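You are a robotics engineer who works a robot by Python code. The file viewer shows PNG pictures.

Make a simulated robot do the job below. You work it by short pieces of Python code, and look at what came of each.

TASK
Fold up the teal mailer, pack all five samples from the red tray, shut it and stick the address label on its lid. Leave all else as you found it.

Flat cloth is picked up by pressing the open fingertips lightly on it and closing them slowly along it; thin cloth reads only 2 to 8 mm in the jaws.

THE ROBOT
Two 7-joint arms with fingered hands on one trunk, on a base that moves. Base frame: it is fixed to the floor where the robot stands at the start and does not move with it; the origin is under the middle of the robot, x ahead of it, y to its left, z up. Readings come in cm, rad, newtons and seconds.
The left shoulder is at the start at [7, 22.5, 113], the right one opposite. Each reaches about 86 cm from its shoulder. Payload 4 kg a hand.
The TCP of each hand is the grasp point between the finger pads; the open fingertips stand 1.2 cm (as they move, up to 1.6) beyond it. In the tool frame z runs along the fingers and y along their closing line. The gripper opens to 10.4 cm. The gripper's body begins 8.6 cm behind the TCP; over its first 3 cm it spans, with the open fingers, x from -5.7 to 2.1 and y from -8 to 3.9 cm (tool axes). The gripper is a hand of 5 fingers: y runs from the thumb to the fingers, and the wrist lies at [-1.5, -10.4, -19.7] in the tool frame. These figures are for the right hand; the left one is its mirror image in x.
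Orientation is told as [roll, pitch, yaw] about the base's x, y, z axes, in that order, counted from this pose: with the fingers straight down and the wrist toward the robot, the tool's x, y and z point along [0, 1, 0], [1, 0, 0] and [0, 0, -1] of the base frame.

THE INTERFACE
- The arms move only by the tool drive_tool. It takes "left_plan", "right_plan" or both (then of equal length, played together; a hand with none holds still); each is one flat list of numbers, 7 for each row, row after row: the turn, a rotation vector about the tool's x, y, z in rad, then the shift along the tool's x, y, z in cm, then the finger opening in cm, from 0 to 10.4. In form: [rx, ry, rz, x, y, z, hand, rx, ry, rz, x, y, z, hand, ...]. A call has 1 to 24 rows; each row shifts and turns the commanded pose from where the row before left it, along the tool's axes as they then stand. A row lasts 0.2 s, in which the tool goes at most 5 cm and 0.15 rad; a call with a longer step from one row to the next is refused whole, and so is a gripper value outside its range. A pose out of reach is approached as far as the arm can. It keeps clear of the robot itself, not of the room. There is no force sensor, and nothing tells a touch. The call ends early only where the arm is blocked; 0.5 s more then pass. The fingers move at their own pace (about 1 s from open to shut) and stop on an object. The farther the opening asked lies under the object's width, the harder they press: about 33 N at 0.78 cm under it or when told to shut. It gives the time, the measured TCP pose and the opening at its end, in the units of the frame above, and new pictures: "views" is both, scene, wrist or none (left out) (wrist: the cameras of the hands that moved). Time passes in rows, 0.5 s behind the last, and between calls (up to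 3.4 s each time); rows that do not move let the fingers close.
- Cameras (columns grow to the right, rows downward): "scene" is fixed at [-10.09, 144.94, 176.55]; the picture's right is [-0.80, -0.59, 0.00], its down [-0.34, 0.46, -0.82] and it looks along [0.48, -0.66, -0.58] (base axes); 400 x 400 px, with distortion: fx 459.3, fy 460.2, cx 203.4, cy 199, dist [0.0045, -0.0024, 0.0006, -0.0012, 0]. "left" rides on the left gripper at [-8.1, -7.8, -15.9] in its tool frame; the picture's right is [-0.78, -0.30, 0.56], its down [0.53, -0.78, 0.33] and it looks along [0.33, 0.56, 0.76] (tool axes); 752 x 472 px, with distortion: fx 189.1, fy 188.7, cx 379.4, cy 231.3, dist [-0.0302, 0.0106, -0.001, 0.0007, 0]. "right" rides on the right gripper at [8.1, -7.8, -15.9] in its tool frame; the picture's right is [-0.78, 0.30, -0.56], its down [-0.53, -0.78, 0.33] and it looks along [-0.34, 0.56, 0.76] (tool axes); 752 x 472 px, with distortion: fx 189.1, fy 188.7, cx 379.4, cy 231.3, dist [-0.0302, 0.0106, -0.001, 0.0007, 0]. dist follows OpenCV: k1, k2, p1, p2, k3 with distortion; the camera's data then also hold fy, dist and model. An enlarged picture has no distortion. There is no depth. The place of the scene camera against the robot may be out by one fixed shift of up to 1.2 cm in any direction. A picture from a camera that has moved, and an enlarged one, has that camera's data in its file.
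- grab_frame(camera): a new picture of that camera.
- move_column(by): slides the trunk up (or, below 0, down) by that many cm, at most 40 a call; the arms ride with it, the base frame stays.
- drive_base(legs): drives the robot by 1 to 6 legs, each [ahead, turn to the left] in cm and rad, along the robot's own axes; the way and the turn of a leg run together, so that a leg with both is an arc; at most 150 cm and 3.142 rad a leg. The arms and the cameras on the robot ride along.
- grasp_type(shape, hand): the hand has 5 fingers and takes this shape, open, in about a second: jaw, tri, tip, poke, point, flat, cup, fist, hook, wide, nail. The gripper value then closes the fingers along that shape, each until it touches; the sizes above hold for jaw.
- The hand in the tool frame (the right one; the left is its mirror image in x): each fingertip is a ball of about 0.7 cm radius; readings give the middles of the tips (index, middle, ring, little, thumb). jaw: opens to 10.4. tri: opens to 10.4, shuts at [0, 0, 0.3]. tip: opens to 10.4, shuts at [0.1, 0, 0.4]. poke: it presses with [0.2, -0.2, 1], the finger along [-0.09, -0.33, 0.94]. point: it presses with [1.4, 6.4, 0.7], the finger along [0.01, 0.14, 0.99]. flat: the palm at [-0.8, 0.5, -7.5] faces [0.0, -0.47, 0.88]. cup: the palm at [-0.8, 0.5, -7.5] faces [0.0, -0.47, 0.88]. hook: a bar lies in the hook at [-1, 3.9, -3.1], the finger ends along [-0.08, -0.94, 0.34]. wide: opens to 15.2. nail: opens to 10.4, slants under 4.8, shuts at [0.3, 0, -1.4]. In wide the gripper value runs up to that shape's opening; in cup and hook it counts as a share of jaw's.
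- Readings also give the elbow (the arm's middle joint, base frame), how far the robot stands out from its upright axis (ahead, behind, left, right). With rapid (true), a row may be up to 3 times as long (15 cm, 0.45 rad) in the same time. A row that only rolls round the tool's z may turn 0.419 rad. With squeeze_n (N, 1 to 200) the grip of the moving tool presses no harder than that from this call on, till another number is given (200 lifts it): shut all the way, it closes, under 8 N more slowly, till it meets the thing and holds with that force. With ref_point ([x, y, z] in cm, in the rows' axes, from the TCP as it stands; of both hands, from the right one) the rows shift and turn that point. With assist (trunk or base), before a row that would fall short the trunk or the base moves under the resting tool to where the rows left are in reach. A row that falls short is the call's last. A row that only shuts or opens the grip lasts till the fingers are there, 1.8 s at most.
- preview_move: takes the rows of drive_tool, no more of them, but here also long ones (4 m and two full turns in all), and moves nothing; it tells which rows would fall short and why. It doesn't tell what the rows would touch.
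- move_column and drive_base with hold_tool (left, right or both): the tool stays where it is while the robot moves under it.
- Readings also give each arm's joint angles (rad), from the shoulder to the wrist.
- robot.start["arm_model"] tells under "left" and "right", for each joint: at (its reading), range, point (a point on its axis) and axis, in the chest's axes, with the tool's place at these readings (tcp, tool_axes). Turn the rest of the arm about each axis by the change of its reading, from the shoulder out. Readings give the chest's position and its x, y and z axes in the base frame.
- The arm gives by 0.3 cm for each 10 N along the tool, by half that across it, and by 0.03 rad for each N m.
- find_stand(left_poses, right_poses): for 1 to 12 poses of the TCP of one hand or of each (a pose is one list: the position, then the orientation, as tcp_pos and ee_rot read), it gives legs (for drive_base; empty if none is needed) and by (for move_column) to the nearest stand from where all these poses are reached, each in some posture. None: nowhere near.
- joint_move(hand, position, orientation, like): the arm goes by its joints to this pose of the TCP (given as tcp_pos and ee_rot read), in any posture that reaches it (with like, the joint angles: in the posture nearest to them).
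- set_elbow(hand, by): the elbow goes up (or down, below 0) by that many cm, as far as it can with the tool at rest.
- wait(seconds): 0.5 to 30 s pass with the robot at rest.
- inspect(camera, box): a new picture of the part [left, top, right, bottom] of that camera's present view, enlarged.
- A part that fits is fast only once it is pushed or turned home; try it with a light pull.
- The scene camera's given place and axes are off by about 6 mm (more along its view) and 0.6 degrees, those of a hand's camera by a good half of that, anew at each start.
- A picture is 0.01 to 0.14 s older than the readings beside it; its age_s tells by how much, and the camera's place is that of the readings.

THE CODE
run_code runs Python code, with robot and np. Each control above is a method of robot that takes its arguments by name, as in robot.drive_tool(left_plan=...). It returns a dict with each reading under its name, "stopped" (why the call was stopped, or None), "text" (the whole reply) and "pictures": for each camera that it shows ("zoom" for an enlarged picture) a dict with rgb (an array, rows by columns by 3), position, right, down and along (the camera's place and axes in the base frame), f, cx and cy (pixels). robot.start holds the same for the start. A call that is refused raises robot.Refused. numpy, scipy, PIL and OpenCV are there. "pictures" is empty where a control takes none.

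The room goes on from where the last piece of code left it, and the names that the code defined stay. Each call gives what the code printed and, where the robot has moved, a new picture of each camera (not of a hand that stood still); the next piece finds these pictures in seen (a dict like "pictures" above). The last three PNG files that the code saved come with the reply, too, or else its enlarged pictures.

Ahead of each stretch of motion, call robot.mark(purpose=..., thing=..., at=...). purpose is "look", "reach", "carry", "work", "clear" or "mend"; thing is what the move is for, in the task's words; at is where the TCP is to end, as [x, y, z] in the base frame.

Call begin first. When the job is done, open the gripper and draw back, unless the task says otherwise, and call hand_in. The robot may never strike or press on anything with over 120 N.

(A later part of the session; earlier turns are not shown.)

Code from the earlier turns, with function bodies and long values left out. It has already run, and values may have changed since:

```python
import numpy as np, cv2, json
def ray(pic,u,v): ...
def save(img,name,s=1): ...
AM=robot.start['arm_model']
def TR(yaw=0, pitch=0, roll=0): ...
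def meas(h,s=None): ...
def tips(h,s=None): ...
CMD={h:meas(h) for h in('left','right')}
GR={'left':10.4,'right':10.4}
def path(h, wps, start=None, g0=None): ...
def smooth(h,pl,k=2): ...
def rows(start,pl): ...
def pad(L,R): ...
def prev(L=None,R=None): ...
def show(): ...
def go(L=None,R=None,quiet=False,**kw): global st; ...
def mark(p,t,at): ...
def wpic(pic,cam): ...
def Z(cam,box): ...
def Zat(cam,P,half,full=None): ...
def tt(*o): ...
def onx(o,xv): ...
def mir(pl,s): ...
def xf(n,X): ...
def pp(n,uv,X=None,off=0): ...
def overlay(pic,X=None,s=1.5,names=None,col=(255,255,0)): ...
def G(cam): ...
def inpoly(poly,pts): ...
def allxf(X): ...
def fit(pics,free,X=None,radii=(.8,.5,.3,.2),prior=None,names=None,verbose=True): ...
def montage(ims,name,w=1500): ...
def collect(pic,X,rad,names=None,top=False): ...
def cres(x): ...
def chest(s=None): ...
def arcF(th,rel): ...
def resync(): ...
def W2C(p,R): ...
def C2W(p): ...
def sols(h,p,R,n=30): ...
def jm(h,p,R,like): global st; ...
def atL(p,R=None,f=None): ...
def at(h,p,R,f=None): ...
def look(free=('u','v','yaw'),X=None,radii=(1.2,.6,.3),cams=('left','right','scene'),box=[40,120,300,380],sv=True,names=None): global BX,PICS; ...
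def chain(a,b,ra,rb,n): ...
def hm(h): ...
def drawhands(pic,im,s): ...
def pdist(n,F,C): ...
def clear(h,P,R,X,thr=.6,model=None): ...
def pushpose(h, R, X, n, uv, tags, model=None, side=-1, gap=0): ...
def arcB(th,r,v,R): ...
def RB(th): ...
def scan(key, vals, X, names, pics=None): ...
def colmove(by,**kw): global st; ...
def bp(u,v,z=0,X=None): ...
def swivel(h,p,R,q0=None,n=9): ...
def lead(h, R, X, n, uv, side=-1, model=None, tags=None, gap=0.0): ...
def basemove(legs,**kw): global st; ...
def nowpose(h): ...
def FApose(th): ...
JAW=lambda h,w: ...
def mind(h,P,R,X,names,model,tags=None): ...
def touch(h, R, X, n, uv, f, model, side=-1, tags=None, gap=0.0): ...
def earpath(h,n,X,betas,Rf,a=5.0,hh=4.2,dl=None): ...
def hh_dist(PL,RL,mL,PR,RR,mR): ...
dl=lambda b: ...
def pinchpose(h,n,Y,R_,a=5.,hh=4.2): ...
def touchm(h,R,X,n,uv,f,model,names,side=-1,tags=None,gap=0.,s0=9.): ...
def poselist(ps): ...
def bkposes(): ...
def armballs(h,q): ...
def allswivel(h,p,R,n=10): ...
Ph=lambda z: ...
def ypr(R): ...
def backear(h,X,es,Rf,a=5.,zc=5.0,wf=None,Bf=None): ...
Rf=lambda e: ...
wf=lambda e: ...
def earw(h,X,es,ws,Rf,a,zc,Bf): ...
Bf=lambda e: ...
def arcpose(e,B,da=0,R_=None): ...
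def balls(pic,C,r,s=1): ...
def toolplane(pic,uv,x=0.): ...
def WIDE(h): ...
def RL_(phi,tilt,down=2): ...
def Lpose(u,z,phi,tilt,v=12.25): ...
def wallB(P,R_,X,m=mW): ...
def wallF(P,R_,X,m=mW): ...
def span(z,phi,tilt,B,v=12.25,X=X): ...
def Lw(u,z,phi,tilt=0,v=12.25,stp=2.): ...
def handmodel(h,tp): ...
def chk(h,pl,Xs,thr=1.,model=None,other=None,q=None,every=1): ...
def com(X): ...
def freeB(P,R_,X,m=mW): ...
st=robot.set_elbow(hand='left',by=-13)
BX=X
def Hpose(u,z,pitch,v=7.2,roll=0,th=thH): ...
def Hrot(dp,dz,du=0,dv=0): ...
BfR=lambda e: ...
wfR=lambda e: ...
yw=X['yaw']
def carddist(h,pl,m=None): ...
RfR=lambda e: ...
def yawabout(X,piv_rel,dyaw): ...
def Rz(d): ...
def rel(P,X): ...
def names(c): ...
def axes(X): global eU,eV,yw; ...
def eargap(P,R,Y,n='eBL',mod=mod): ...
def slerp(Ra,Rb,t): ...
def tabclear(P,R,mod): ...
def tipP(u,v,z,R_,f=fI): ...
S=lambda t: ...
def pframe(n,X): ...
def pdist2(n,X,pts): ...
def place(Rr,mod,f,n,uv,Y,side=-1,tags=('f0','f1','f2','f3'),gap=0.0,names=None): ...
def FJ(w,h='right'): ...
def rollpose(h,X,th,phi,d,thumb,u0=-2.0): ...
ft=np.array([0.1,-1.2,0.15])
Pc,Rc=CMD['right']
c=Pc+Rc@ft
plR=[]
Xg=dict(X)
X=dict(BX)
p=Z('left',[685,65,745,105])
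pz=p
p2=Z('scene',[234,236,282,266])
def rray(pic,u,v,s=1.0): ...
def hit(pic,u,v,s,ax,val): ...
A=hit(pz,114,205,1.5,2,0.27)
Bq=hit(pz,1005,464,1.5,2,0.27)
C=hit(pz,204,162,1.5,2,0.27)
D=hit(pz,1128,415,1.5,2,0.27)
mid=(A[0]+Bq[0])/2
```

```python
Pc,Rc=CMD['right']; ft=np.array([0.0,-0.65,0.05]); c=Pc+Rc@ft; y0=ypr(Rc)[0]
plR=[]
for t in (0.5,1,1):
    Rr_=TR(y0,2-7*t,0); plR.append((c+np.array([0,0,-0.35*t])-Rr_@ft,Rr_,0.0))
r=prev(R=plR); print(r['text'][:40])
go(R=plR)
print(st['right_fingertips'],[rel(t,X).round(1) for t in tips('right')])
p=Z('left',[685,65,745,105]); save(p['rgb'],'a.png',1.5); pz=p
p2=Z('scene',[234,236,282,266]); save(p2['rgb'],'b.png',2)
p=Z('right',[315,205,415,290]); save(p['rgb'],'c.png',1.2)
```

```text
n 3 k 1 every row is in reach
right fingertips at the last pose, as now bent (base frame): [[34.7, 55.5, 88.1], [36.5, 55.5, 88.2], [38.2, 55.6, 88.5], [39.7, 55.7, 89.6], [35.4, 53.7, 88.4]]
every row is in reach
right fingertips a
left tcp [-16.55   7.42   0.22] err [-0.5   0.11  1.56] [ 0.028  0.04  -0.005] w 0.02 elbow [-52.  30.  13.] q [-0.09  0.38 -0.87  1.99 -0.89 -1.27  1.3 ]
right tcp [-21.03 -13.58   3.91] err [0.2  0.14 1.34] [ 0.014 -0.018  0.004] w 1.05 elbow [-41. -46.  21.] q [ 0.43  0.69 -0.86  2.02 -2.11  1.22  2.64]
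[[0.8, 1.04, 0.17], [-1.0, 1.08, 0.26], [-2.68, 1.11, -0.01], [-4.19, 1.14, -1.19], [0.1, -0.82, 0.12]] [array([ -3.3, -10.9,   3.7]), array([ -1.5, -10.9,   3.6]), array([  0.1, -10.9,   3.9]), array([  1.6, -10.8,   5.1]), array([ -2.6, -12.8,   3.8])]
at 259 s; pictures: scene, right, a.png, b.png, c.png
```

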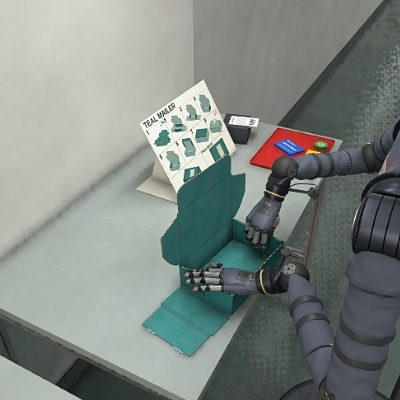

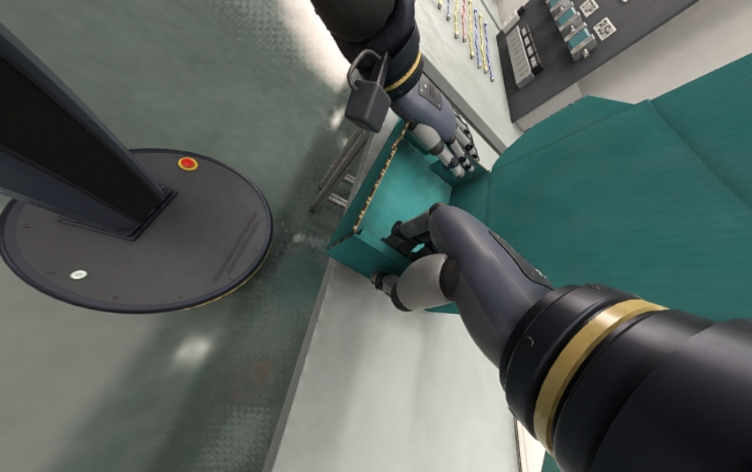

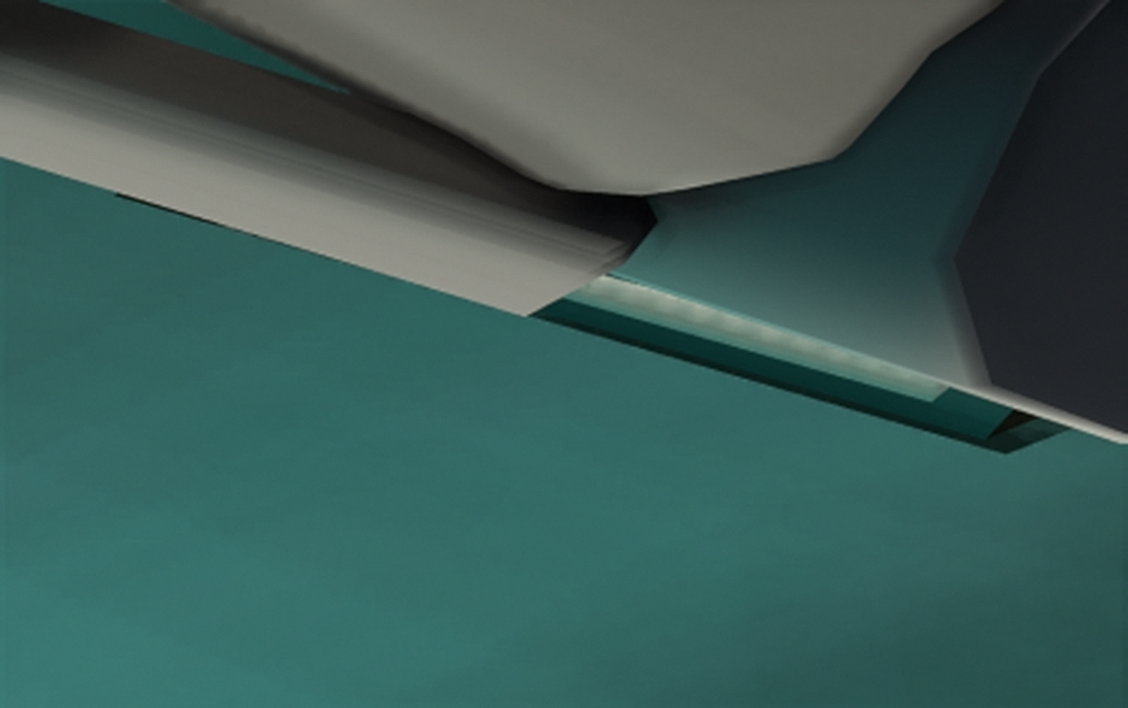

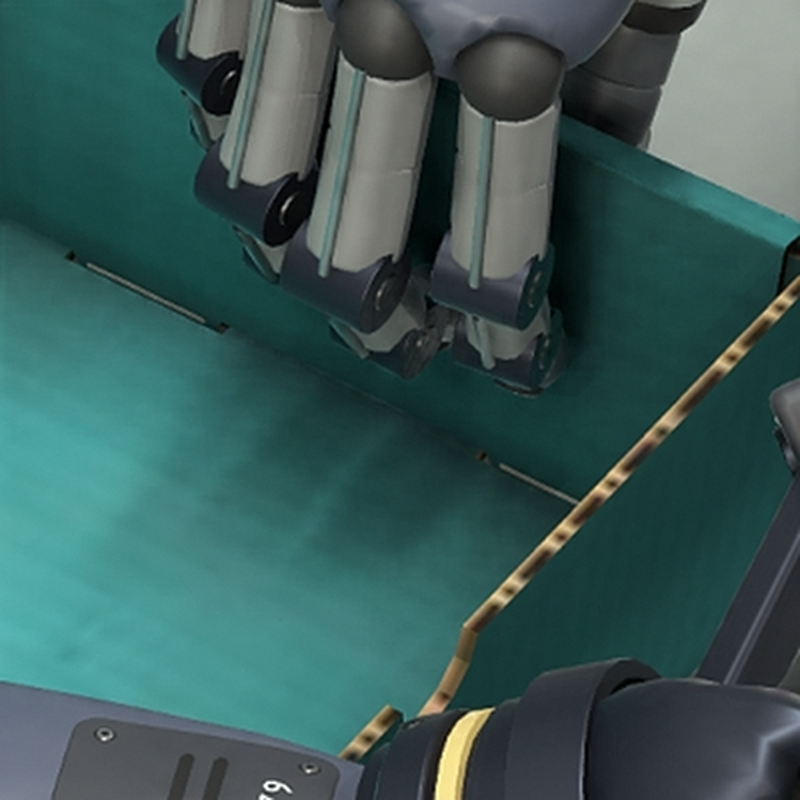

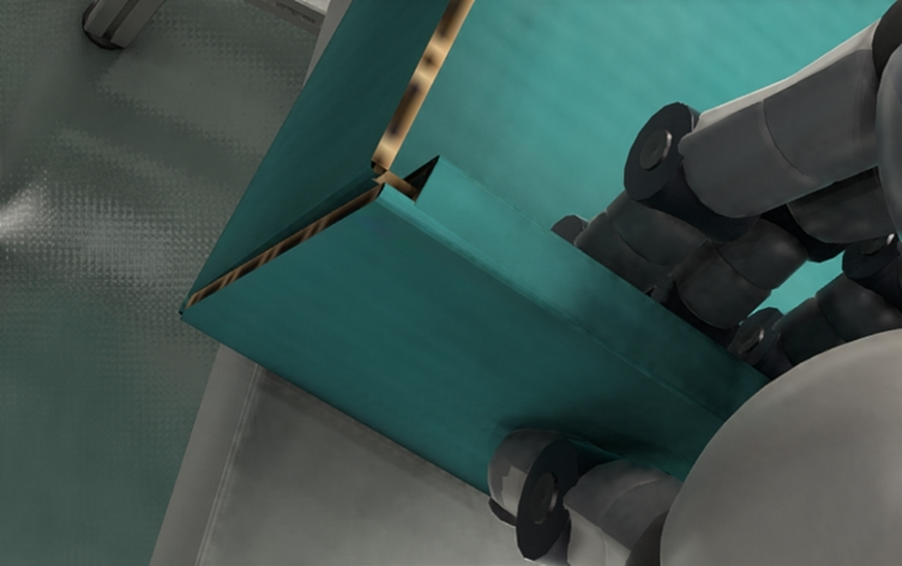

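```python
X['sR']=90;X['iR']=88; X['oR']=92
look(('u','v','yaw','B','F'),X,radii=(0.6,0.3),box=[120,160,320,360],sv=False); X=dict(BX); axes(X)
for i,j in enumerate(AM['left']['joints'] if 'joints' in AM['left'] else []): print(i,j['range'])
print({k:(v if k!='joints' else '') for k,v in AM['left'].items()} if isinstance(AM['left'],dict) else AM['left'])
Xn=dict(X);Xn.update(u=-18.4,v=-4.0,yaw=11.0)
Pc,Rc=CMD['right']; Pm,Rm=meas('right')
rr=rel(Pm,X); rr[2]+=0.05; Rrel=Rz(-X['yaw'])@Rc; print(rr)
def lerpX(A,B,t):
    Y=dict(A)
    for k in B: Y[k]=A[k]+(B[k]-A[k])*t
    return Y
N=17
ts=[0,0,0,0,0]+list(0.5-0.5*np.cos(np.pi*np.arange(1,10)/9))+[1]*3
XS=[lerpX(X,Xn,t) for t in ts]
plR=[(bp(*rr,Y),Rz(Y['yaw'])@Rrel,0.0) for Y in XS]
plR[0]=((plR[0][0]+Pc)/2,plR[0][1],0.0)
Pl0,Rl0=CMD['left']; RhL=TR(11,0,-79); S=lambda t: slerp(Rl0,RhL,t)
wps=[(Pl0+[0,0,2.2],Rl0,0,4,1),(Pl0+[-0.6,0,5.2],Rl0,0,4,2),(np.array([-22,11.5,6.0]),S(0.15),0,4,3),(np.array([-28.5,18.5,8]),S(0.55),0,4,5),(bp(-9,29,8.2,Xn),RhL,0,4,6)]
plL=path('left',wps); print(len(plL))
mF_=hm('left')
for i,((p,R_,g_),Y) in enumerate(zip(plL,XS)):
    print(i,p.round(1),(p+R_@np.array([1.5,-10.4,-19.7])).round(0),tabclear(p,R_,mF_),clear('left',p,R_,Y,1.5,mF_))
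print(prev(L=plL,R=plR)['text'][:600])
```

```text
{'u': (-16.32, ''), 'v': (-2.09, ''), 'yaw': (-10.5, ''), 'B': (87.56, 35), 'F': (88.21, 79)} med 0.053
{'at': [0.12811, 1.42506, 0.53093, 2.11691, 1.4666, -1.64375, 0.47002], 'range': [[-1.15192, 2.96706], [-0.40143, 2.56563], [-2.56563, 2.56563], [0.03491, 2.51327], [-2.86234, 2.86234], [-2.00713, 2.00713], [-3.00197, 3.00197]], 'point': [[6.99, 15.5, 0.01], [6.99, 22.5, 0.01], [7.17, 32.29, -1.42], [9.18, 55.29, -3.53], [16.65, 52.59, 2.75], [30.69, 43.08, 15.26], [34.0, 43.08, 10.87]], 'axis': [[0.0, -1.0, 0.0], [0.9918, 0.0, 0.1279], [-0.0186, -0.9894, 0.144], [0.6114, -0.1252, -0.7814], [-0.6664, 0.4511, -0.5937], [-0.3609, -0.8919, -0.2725], [-0.6021, -0.0004, 0.7984]], 'slides': [False, False, False, False, False, False, False], 'tcp': [41.15, 41.58, -4.46], 'tool_axes': [[-0.0008, 1.0, -0.0001], [1.0, 0.0008, 0.0003], [0.0003, -0.0001, -1.0]]}
[ -2.529 -12.158   3.96 ]
17
0 [-16.1   7.3   0.9] [-34.   5.  13.] (np.float64(6.09), 'th') F:th^-1.2 eFL:palm^0.0 eBL:f0^-0.0
1 [-16.4   7.3   2.4] [-35.   5.  15.] (np.float64(7.59), 'th') F:th^-0.1 eFL:palm^1.5 eBL:f0^0.7
2 [-16.7   7.3   3.9] [-35.   5.  16.] (np.float64(9.09), 'th') F:thv1.4
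3 [-18.4   8.7   4.6] [-37.   7.  17.] (np.float64(9.99), 'f0') 
4 [-20.2  10.1   5.3] [-39.  10.  18.] (np.float64(10.19), 'f3') 
5 [-22.   11.5   6. ] [-40.  13.  19.] (np.float64(10.35), 'f3') 
6 [-23.3  12.9   6.4] [-41.  16.  19.] (np.float64(9.83), 'f3') 
7 [-24.6  14.3   6.8] [-42.  19.  19.] (np.float64(9.27), 'f3') 
8 [-25.9  15.7   7.2] [-43.  23.  19.] (np.float64(8.68), 'f3') 
9 [-27.2  17.1   7.6] [-44.  26.  19.] (np.float64(8.07), 'f3') 
10 [-28.5  18.5   8. ] [-45.  29.  18.] (np.float64(7.46), 'f3') 
11 [-29.2  19.2   8. ] [-46.  31.  17.] (np.float64(6.57), 'f3') 
12 [-29.9  19.9   8.1] [-46.  33.  16.] (np.float64(5.69), 'f3') 
13 [-30.6  20.6   8.1] [-46.  35.  15.] (np.float64(4.85), 'f3') 
14 [-31.3  21.3   8.1] [-46.  37.  14.] (np.float64(4.05), 'f3') 
15 [-32.1  22.    8.2] [-47.  39.  12.] (np.float64(3.32), 'f3') 
16 [-32.8  22.7   8.2] [-47.  40.  10.] (np.float64(2.76), 'f3') 
n 17 k 1 every row is in reach
left fingertips at the last pose, as now bent (base frame): [[26.3, 93.7, 95.7], [27.4, 94.2, 93.6], [26.2, 94.8, 91.5], [23.7, 95.6, 89.5], [22.1, 94.1, 99.1]]
right fingertips at the last pose, as now bent (base frame): [[37.4, 52.8, 89.6], [39.1, 53.5, 89.6], [40.7, 54.1, 89.9], [42.0, 54.7, 91.0], [38.7, 51.4, 89.8]]
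every row is in reach
left fingertips at the last pose, as now bent (base frame): [[26.3, 93.7, 95.7], [27.4, 94.2, 93.6], [26.2, 94.8, 91.5], [23.7, 95.6, 89.5], [22.1, 94.1, 99.1]]
right fingertips at the last pose, as now bent (base frame): [[37.4, 52.8, 89.6], [39.1, 53.5, 89.6], [40.7, 54.1, 89.9], [42.0, 54.7, 91.0], [38.7, 51.4, 89.8]]
at 259 s; pictures: scene, 715_zoom.png
```

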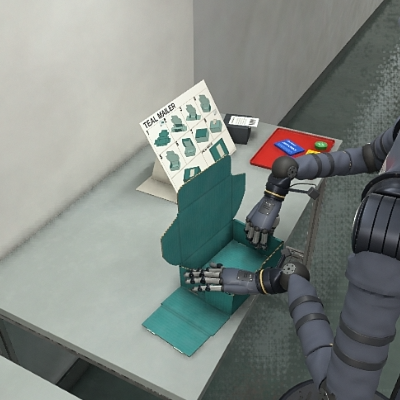

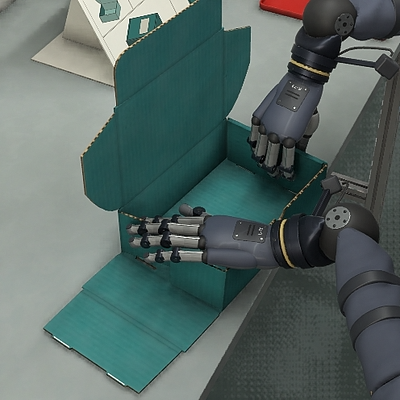

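```python
fIL=np.array([-0.6,5.9,0.3]); mOL=JAW('left',10.4)
def leftplan(X):
    yw=X['yaw']; Rh_=TR(yw,0,-79)
    T_=lambda u,v,z: bp(u,v,z,X)-Rh_@fIL
    app=[(T_(-4.0,30.5,5.0),Rh_,10.4,4),(T_(-4.4,31.0,-0.9),Rh_,10.4,3.5),(T_(-4.4,29.5,-1.7),Rh_,10.4,2),(T_(-4.4,26,-1.7),Rh_,10.4,2)]
    arc=[];XA=[]
    for th,ph,dd,tt_ in ((3,0,5.3,0),(10,0,5.3,0.03),(18,3,5.3,0.13),(26,6,5.2,0.25),(33,9,5.1,0.38),(42,12,5.0,0.51),(52,14,4.8,0.64),(62,15,4.6,0.78),(72,15,4.5,0.91),(84,15,4.5,1)):
        Y=dict(X);Y['oL']=th;Y['sL']=ph/2;Y['iL']=ph/2
        Rr_=slerp(Rh_,TR(yw-90,57,0),tt_); f=fIL*(1-tt_)+FJ(10.4,'left')*tt_; u=-4.4+2.8*np.clip((th-15)/60,0,1)
        arc.append((place(Rr_,mOL,f,'iL',(u,20.66+dd),Y),Rr_,10.4,5));XA.append(Y)
    rol=[];XR=[]
    for th,ph,dd,tb_ in ((90,25,4.6,(4.4,3.3)),(90,38,4.6,(2.8,3.9)),(90,52,4.7,(1.3,4.6)),(90,70,4.8,(0.1,5.3)),(90,90,4.6,(0,5.4)),(90,110,4.5,(0,5.3)),(90,130,4.4,(0,4.9)),(90,150,4.3,(0,4.1))):
        Pp,Rr_,w,Y,pit=rollpose('left',X,th,ph,dd,tb_,u0=-1.6); rol.append((Pp,Rr_,w,1.3));XR.append(Y)
    return app,arc,rol,XA,XR
app,arc,rol,XA,XR=leftplan(Xn)
fin=[(bp(-1.6,12.2,3.5,Xn),TR(11-90,-5,0),0,2)]
full=path('left',wps+app+arc+rol+fin); print(len(full))
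print(prev(L=full)['text'][:700])
for w_,Y in zip(arc+rol,XA+XR):
    m_=JAW('left',w_[2]); print(rel(w_[0],Xn).round(1),round(w_[2],1),tabclear(w_[0],w_[1],m_),clear('left',w_[0],w_[1],Y,0.6,m_))
```

```text
58
n 58 k 3 every row is in reach
left fingertips at the last pose, as now bent (base frame): [[33.2, 66.1, 90.7], [35.5, 65.7, 90.3], [37.3, 67.3, 90.9], [38.8, 69.9, 92.2], [29.1, 68.4, 93.5]]
every row is in reach
left fingertips at the last pose, as now bent (base frame): [[33.2, 66.1, 90.7], [35.5, 65.7, 90.3], [37.3, 67.3, 90.9], [38.8, 69.9, 92.2], [29.1, 68.4, 93.5]]
[-10.3  26.4  -1. ] 10.4 (np.float64(1.7), 'f1') iL:f0v0.0
[-10.3  26.5   0.7] 10.4 (np.float64(1.6), 'f1') iL:f0v0.0
[-9.9 26.4  2.2] 10.4 (np.float64(1.26), 'f2') iL:f0v0.0
[-9.2 26.1  3.3] 10.4 (np.float64(1.35), 'f3') iL:f0v0.0
[-8.3 25.7  4.1] 10.4 (np.float64(3.38), 'f3') iL:f0v0.0
[-7.1 24.7  5.2] 10.4 (np.float64(4.81), 'palm') iL:f0v0.0
[-5.7 23.2  6.2] 10.4 (np.float64(5.81), 'palm') iL:f0v0.0
[-4.2 21.5  7. ] 10.4 (np.float64(3.73), 'th') iL:f0v0.0
[-2.7 19.6  7.6] 10.4 (np.float64(1.72), 'th') iL:f0v0.0
[-1.8 17.1  8.1] 10.4 (np.float64(1.97), 'th') iL:f0v0.0
[-1.6 14.7  8.3] 10.0 (np.float64(2.38), 'th') iL:f0v-0.2
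[-1.6 13.4  8.4] 8.9 (np.float64(2.99), 'th') iL:f1v-0.2
[-1.6 12.1  8.4] 7.6 (np.float64(3.7), 'th') eFL:thv0.6 iL:f0v-0.3
[-1.6 10.9  8.2] 6.1 (np.float64(4.39), 'th') eFL:thv-0.6 oL:thv-0.0 iL:f0v-0.3
[-1.6 10.6  7.5] 5.3 (np.float64(4.48), 'th') eFL:thv-0.7 oL:thv-0.1 iL:f0v-0.3
[-1.6 10.5  6.6] 4.6 (np.float64(4.36), 'th') eFL:thv-0.7 oL:thv-0.1 iL:f1v-0.2
[-1.6 10.8  5.7] 3.8 (np.float64(3.95), 'th') eFL:thv-0.7 oL:thv-0.1 sL:thv0.5 iL:f0v-0.3
[-1.6 11.2  4.7] 2.7 (np.float64(3.15), 'th') eFL:thv-0.7 oL:thv-0.1 iL:f0v-0.2
at 259 s; pictures: scene
```

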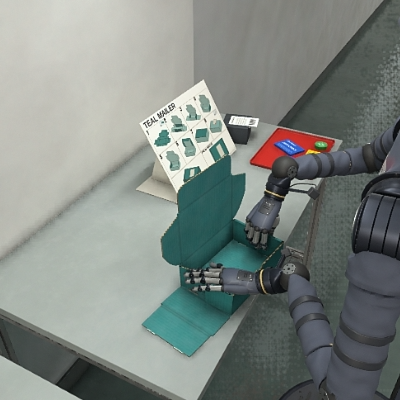

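```python
plL=[(p,R_,0.0) for p,R_,_ in plL[:3]]+[(p,R_,0.0) for p,R_,_ in smooth('left',plL,1)[3:]]
mark('work','teal mailer',plR[-1][0])
go(L=plL,R=plR)
Xg=dict(Xn);Xg['eBL']=86
look(('u','v','yaw','B','F','eBL','eFL'),Xg,radii=(1.5,0.8,0.4),box=[120,160,320,360]); X=dict(BX); axes(X)
print([rel(t,X).round(1) for t in tips('right')])
```

```text
left tcp [-32.76  22.84   8.29] err [0.   0.09 0.09] [0.002 0.003 0.004] w 0.02 elbow [-73.  37.  28.] q [-1.01  0.54  0.33  1.93 -0.6   0.81  2.44]
right tcp [-18.4  -16.24   4.09] err [0.17 0.18 0.13] [ 0.005 -0.003 -0.004] w 0.91 elbow [-38. -46.  22.] q [ 0.57  0.68 -0.88  1.84 -1.82  1.35  2.17]
{'u': (-17.31, ''), 'v': (-3.88, ''), 'yaw': (5.66, ''), 'B': (88.72, 37), 'F': (91.93, 54), 'eBL': (84.06, 47), 'eFL': (83.7, 29)} med 0.104
[array([ -3.2, -11.1,   3.7]), array([ -1.2, -11.2,   3.8]), array([  0.3, -11.3,   4.2]), array([  1.8, -10.8,   5.3]), array([ -2.5, -12.9,   4. ])]
at 264 s; pictures: scene, right, left, a.png, b.png, c.png
```

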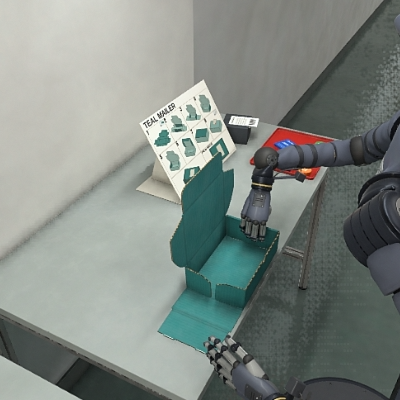

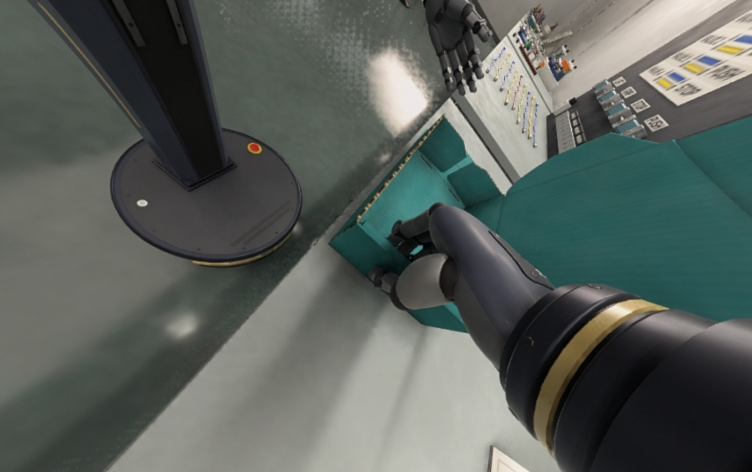

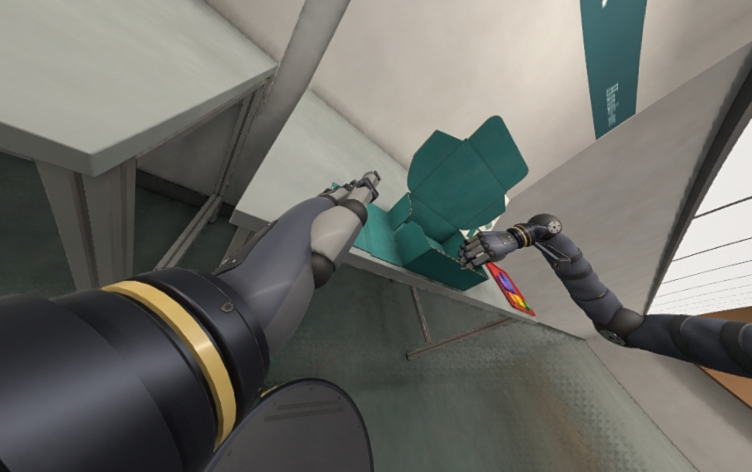

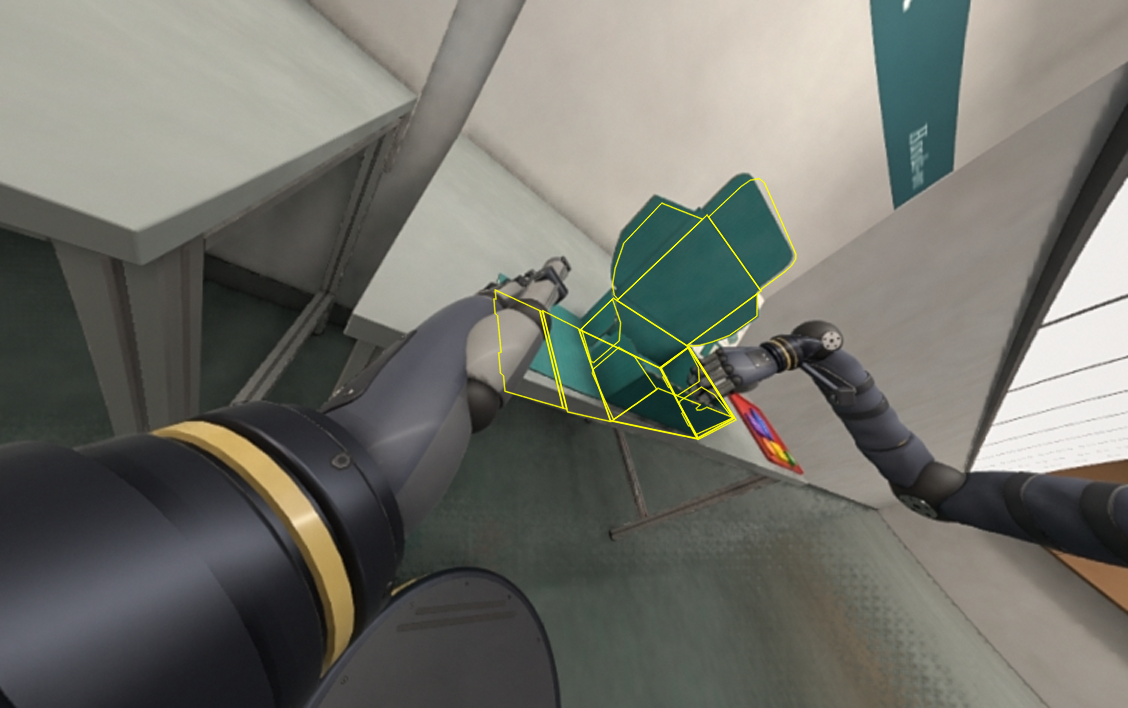

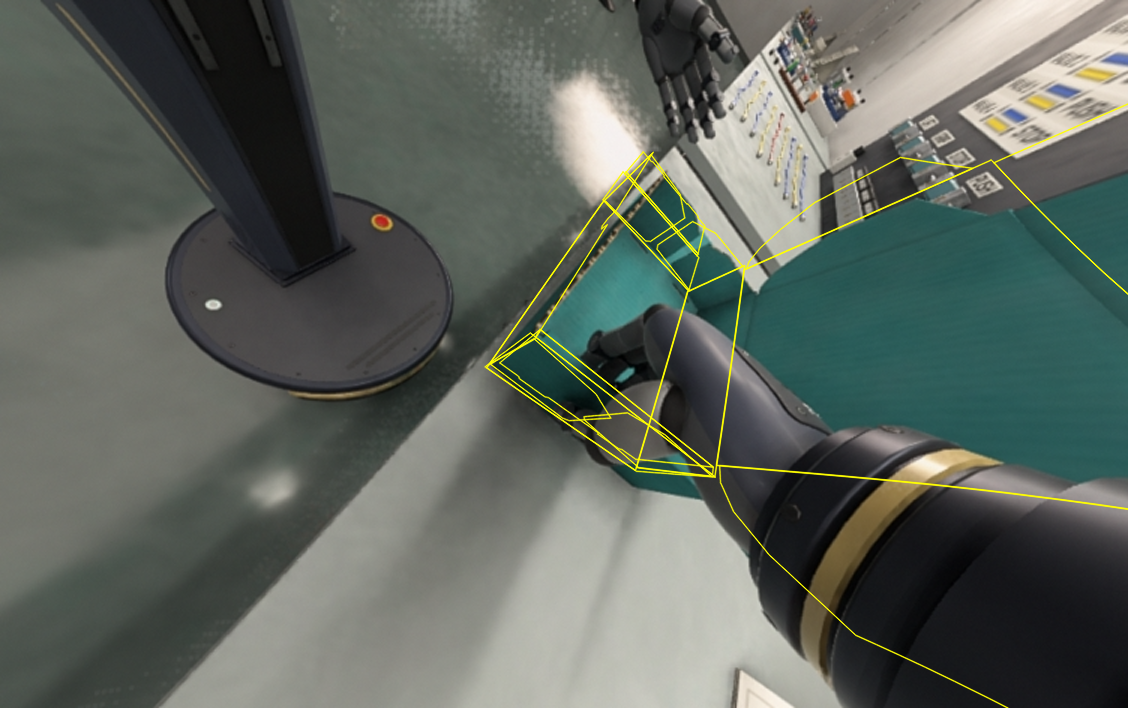

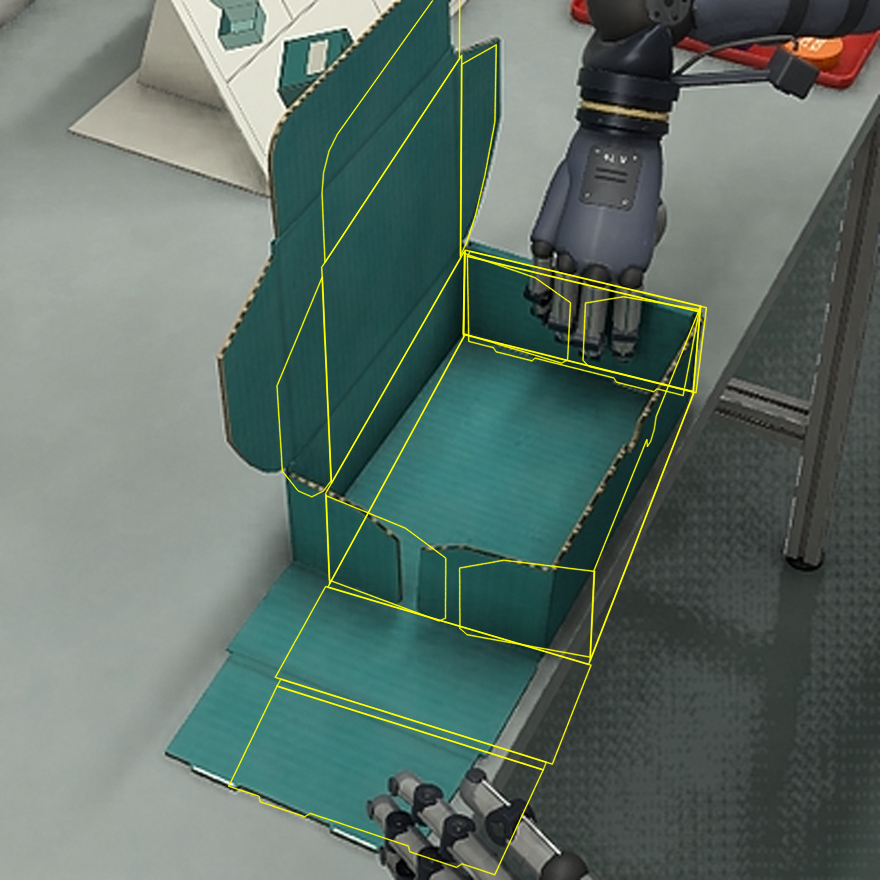

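```python
Xg=dict(X);Xg.update(u=-15.5,v=-4.0,yaw=-1.0,F=87,B=87)
look(('u','v','yaw','B','F','eBL','eFL'),Xg,radii=(1.5,0.8,0.4),box=[120,160,320,360]); X=dict(BX); axes(X)
print([rel(t,X).round(1) for t in tips('right')], st['right_fingertips'])
```

```text
{'u': (-15.88, ''), 'v': (-3.78, ''), 'yaw': (-0.33, ''), 'B': (86.94, 61), 'F': (88.35, 117), 'eBL': (84.86, 67), 'eFL': (84.58, 69)} med 0.076
[array([ -3.4, -11.5,   3.7]), array([ -1.5, -11.3,   3.8]), array([  0.1, -11.3,   4.2]), array([  1.5, -10.6,   5.3]), array([ -2.6, -13.2,   4. ])] [[0.8, 1.17, 0.28], [-1.14, 0.96, 0.2], [-2.69, 0.65, -0.11], [-4.22, 0.96, -1.24], [0.3, -0.71, 0.16]]
at 264 s; pictures: a.png, b.png, c.png
```

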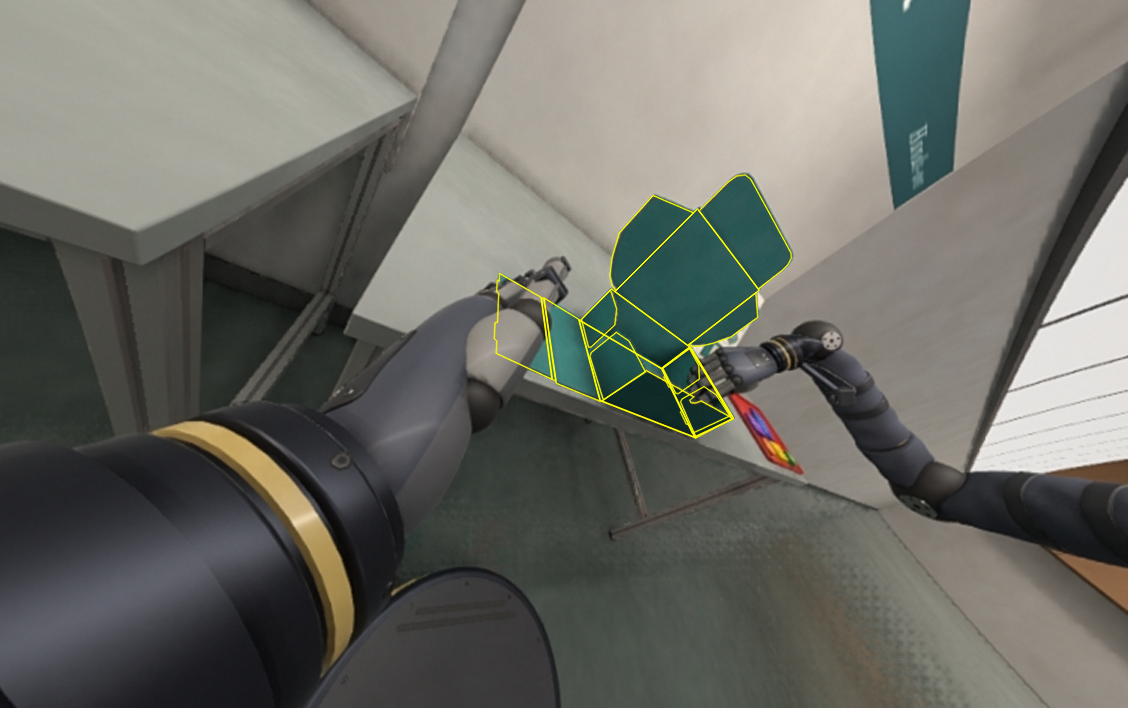

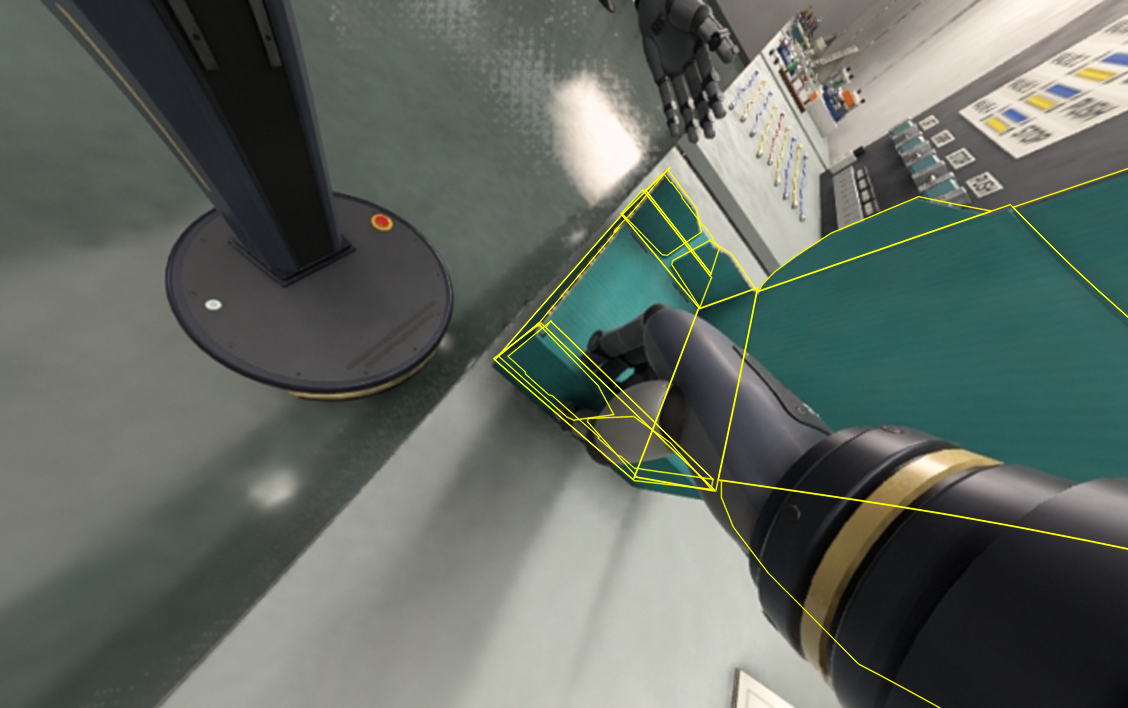

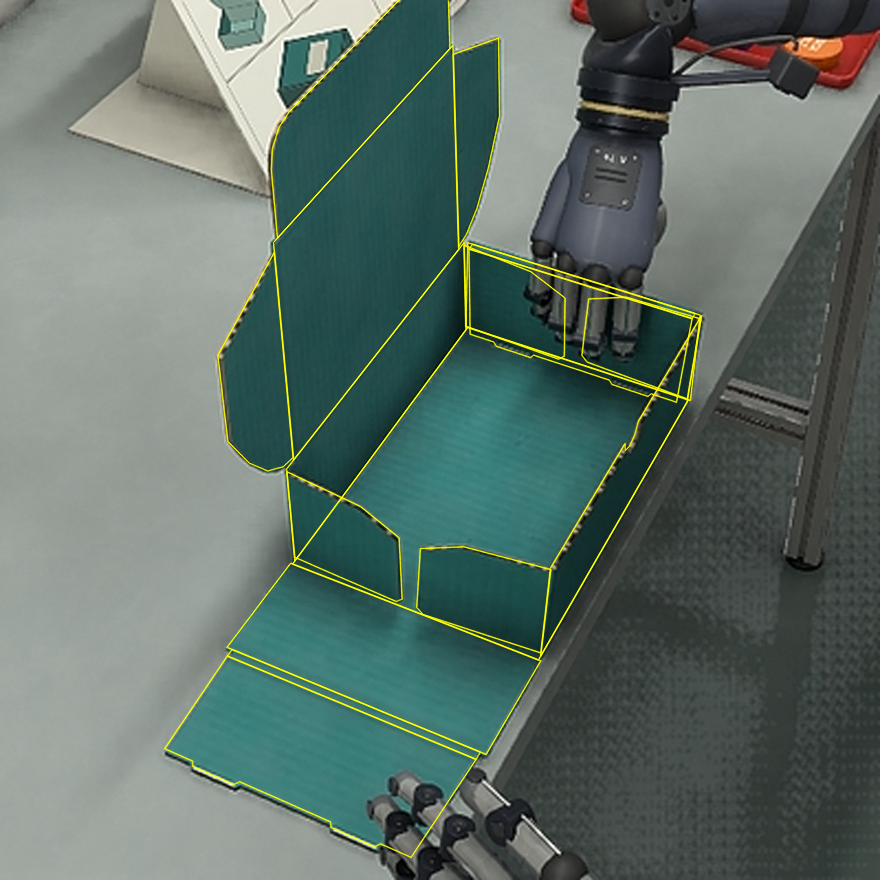

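```python
Pc,Rc=CMD['right']; rr=rel(Pc,X); Rrel=Rz(-X['yaw'])@Rc
Xn=dict(X);Xn.update(u=-16.4,v=-4.6,yaw=15.0)
ts=list(0.5-0.5*np.cos(np.pi*np.arange(1,8)/7))
XS=[lerpX(X,Xn,t) for t in ts]
plR=[(bp(*rr,Y),Rz(Y['yaw'])@Rrel,0.0) for Y in XS]
r=prev(R=plR); print(r['text'][:200]); print(plR[-1][0],ypr(plR[-1][1]))
if 'every row' in r['text']:
    mark('work','teal mailer',plR[-1][0])
    go(R=plR)
    st=robot.grasp_type(shape='jaw',hand='left'); GR['left']=10.4; show()
    Xg=dict(Xn)
    look(('u','v','yaw','B','F'),Xg,radii=(2.5,1.5,0.8,0.4),box=[120,160,320,360]); X=dict(BX); axes(X)
    print([rel(t,X).round(1) for t in tips('right')], st['right_fingertips'])
```

```text
n 7 k 1 every row is in reach
right fingertips at the last pose, as now bent (base frame): [[40.2, 52.1, 89.5], [41.9, 53.0, 89.6], [43.4, 53.7, 89.9], [44.3, 54.9, 91.0], [41.7, 50.8, 89.8]]
every row is in reach
right fingertips at the last pose, as now bent (base frame): [[40.2, 52.1, 89.5], [41.9, 53.0, 89.6], [43.4, 53.7, 89.9], [44.3, 54.9, 91.0], [41.7, 50.8, 89.8]]
[-15.641 -17.497   3.96 ] [116.1  -5.   -0. ]
left tcp [-32.72  22.79   8.27] err [0.05 0.04 0.07] [0.004 0.004 0.004] w 0.02 elbow [-73.  37.  28.] q [-1.    0.54  0.33  1.93 -0.6   0.81  2.44]
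right tcp [-15.56 -17.32   4.04] err [0.08 0.18 0.08] [ 0.006 -0.005  0.002] w 0.9 elbow [-34. -44.  23.] q [ 0.69  0.61 -0.92  1.64 -1.71  1.49  1.84]
left tcp [-32.73  22.78   8.27] err [0.04 0.03 0.07] [0.005 0.002 0.004] w 9.64 elbow [-73.  37.  28.] q [-1.    0.54  0.33  1.93 -0.6   0.81  2.44]
right tcp [-15.56 -17.32   4.04] err [0.08 0.18 0.08] [ 0.006 -0.005  0.002] w 0.9 elbow [-34. -44.  23.] q [ 0.69  0.61 -0.92  1.64 -1.71  1.49  1.84]
{'u': (-15.9, ''), 'v': (-4.63, ''), 'yaw': (13.65, ''), 'B': (87.14, 58), 'F': (88.78, 66)} med 0.073
[array([ -3.7, -11.4,   3.6]), array([ -1.8, -11.2,   3.8]), array([ -0.2, -11.2,   4.1]), array([  1.2, -10.5,   5.2]), array([ -2.8, -13.1,   4. ])] [[0.76, 1.2, 0.3], [-1.14, 0.96, 0.2], [-2.69, 0.65, -0.11], [-4.22, 0.96, -1.24], [0.25, -0.7, 0.11]]
at 267 s; pictures: scene, right, left, a.png, b.png, c.png
```

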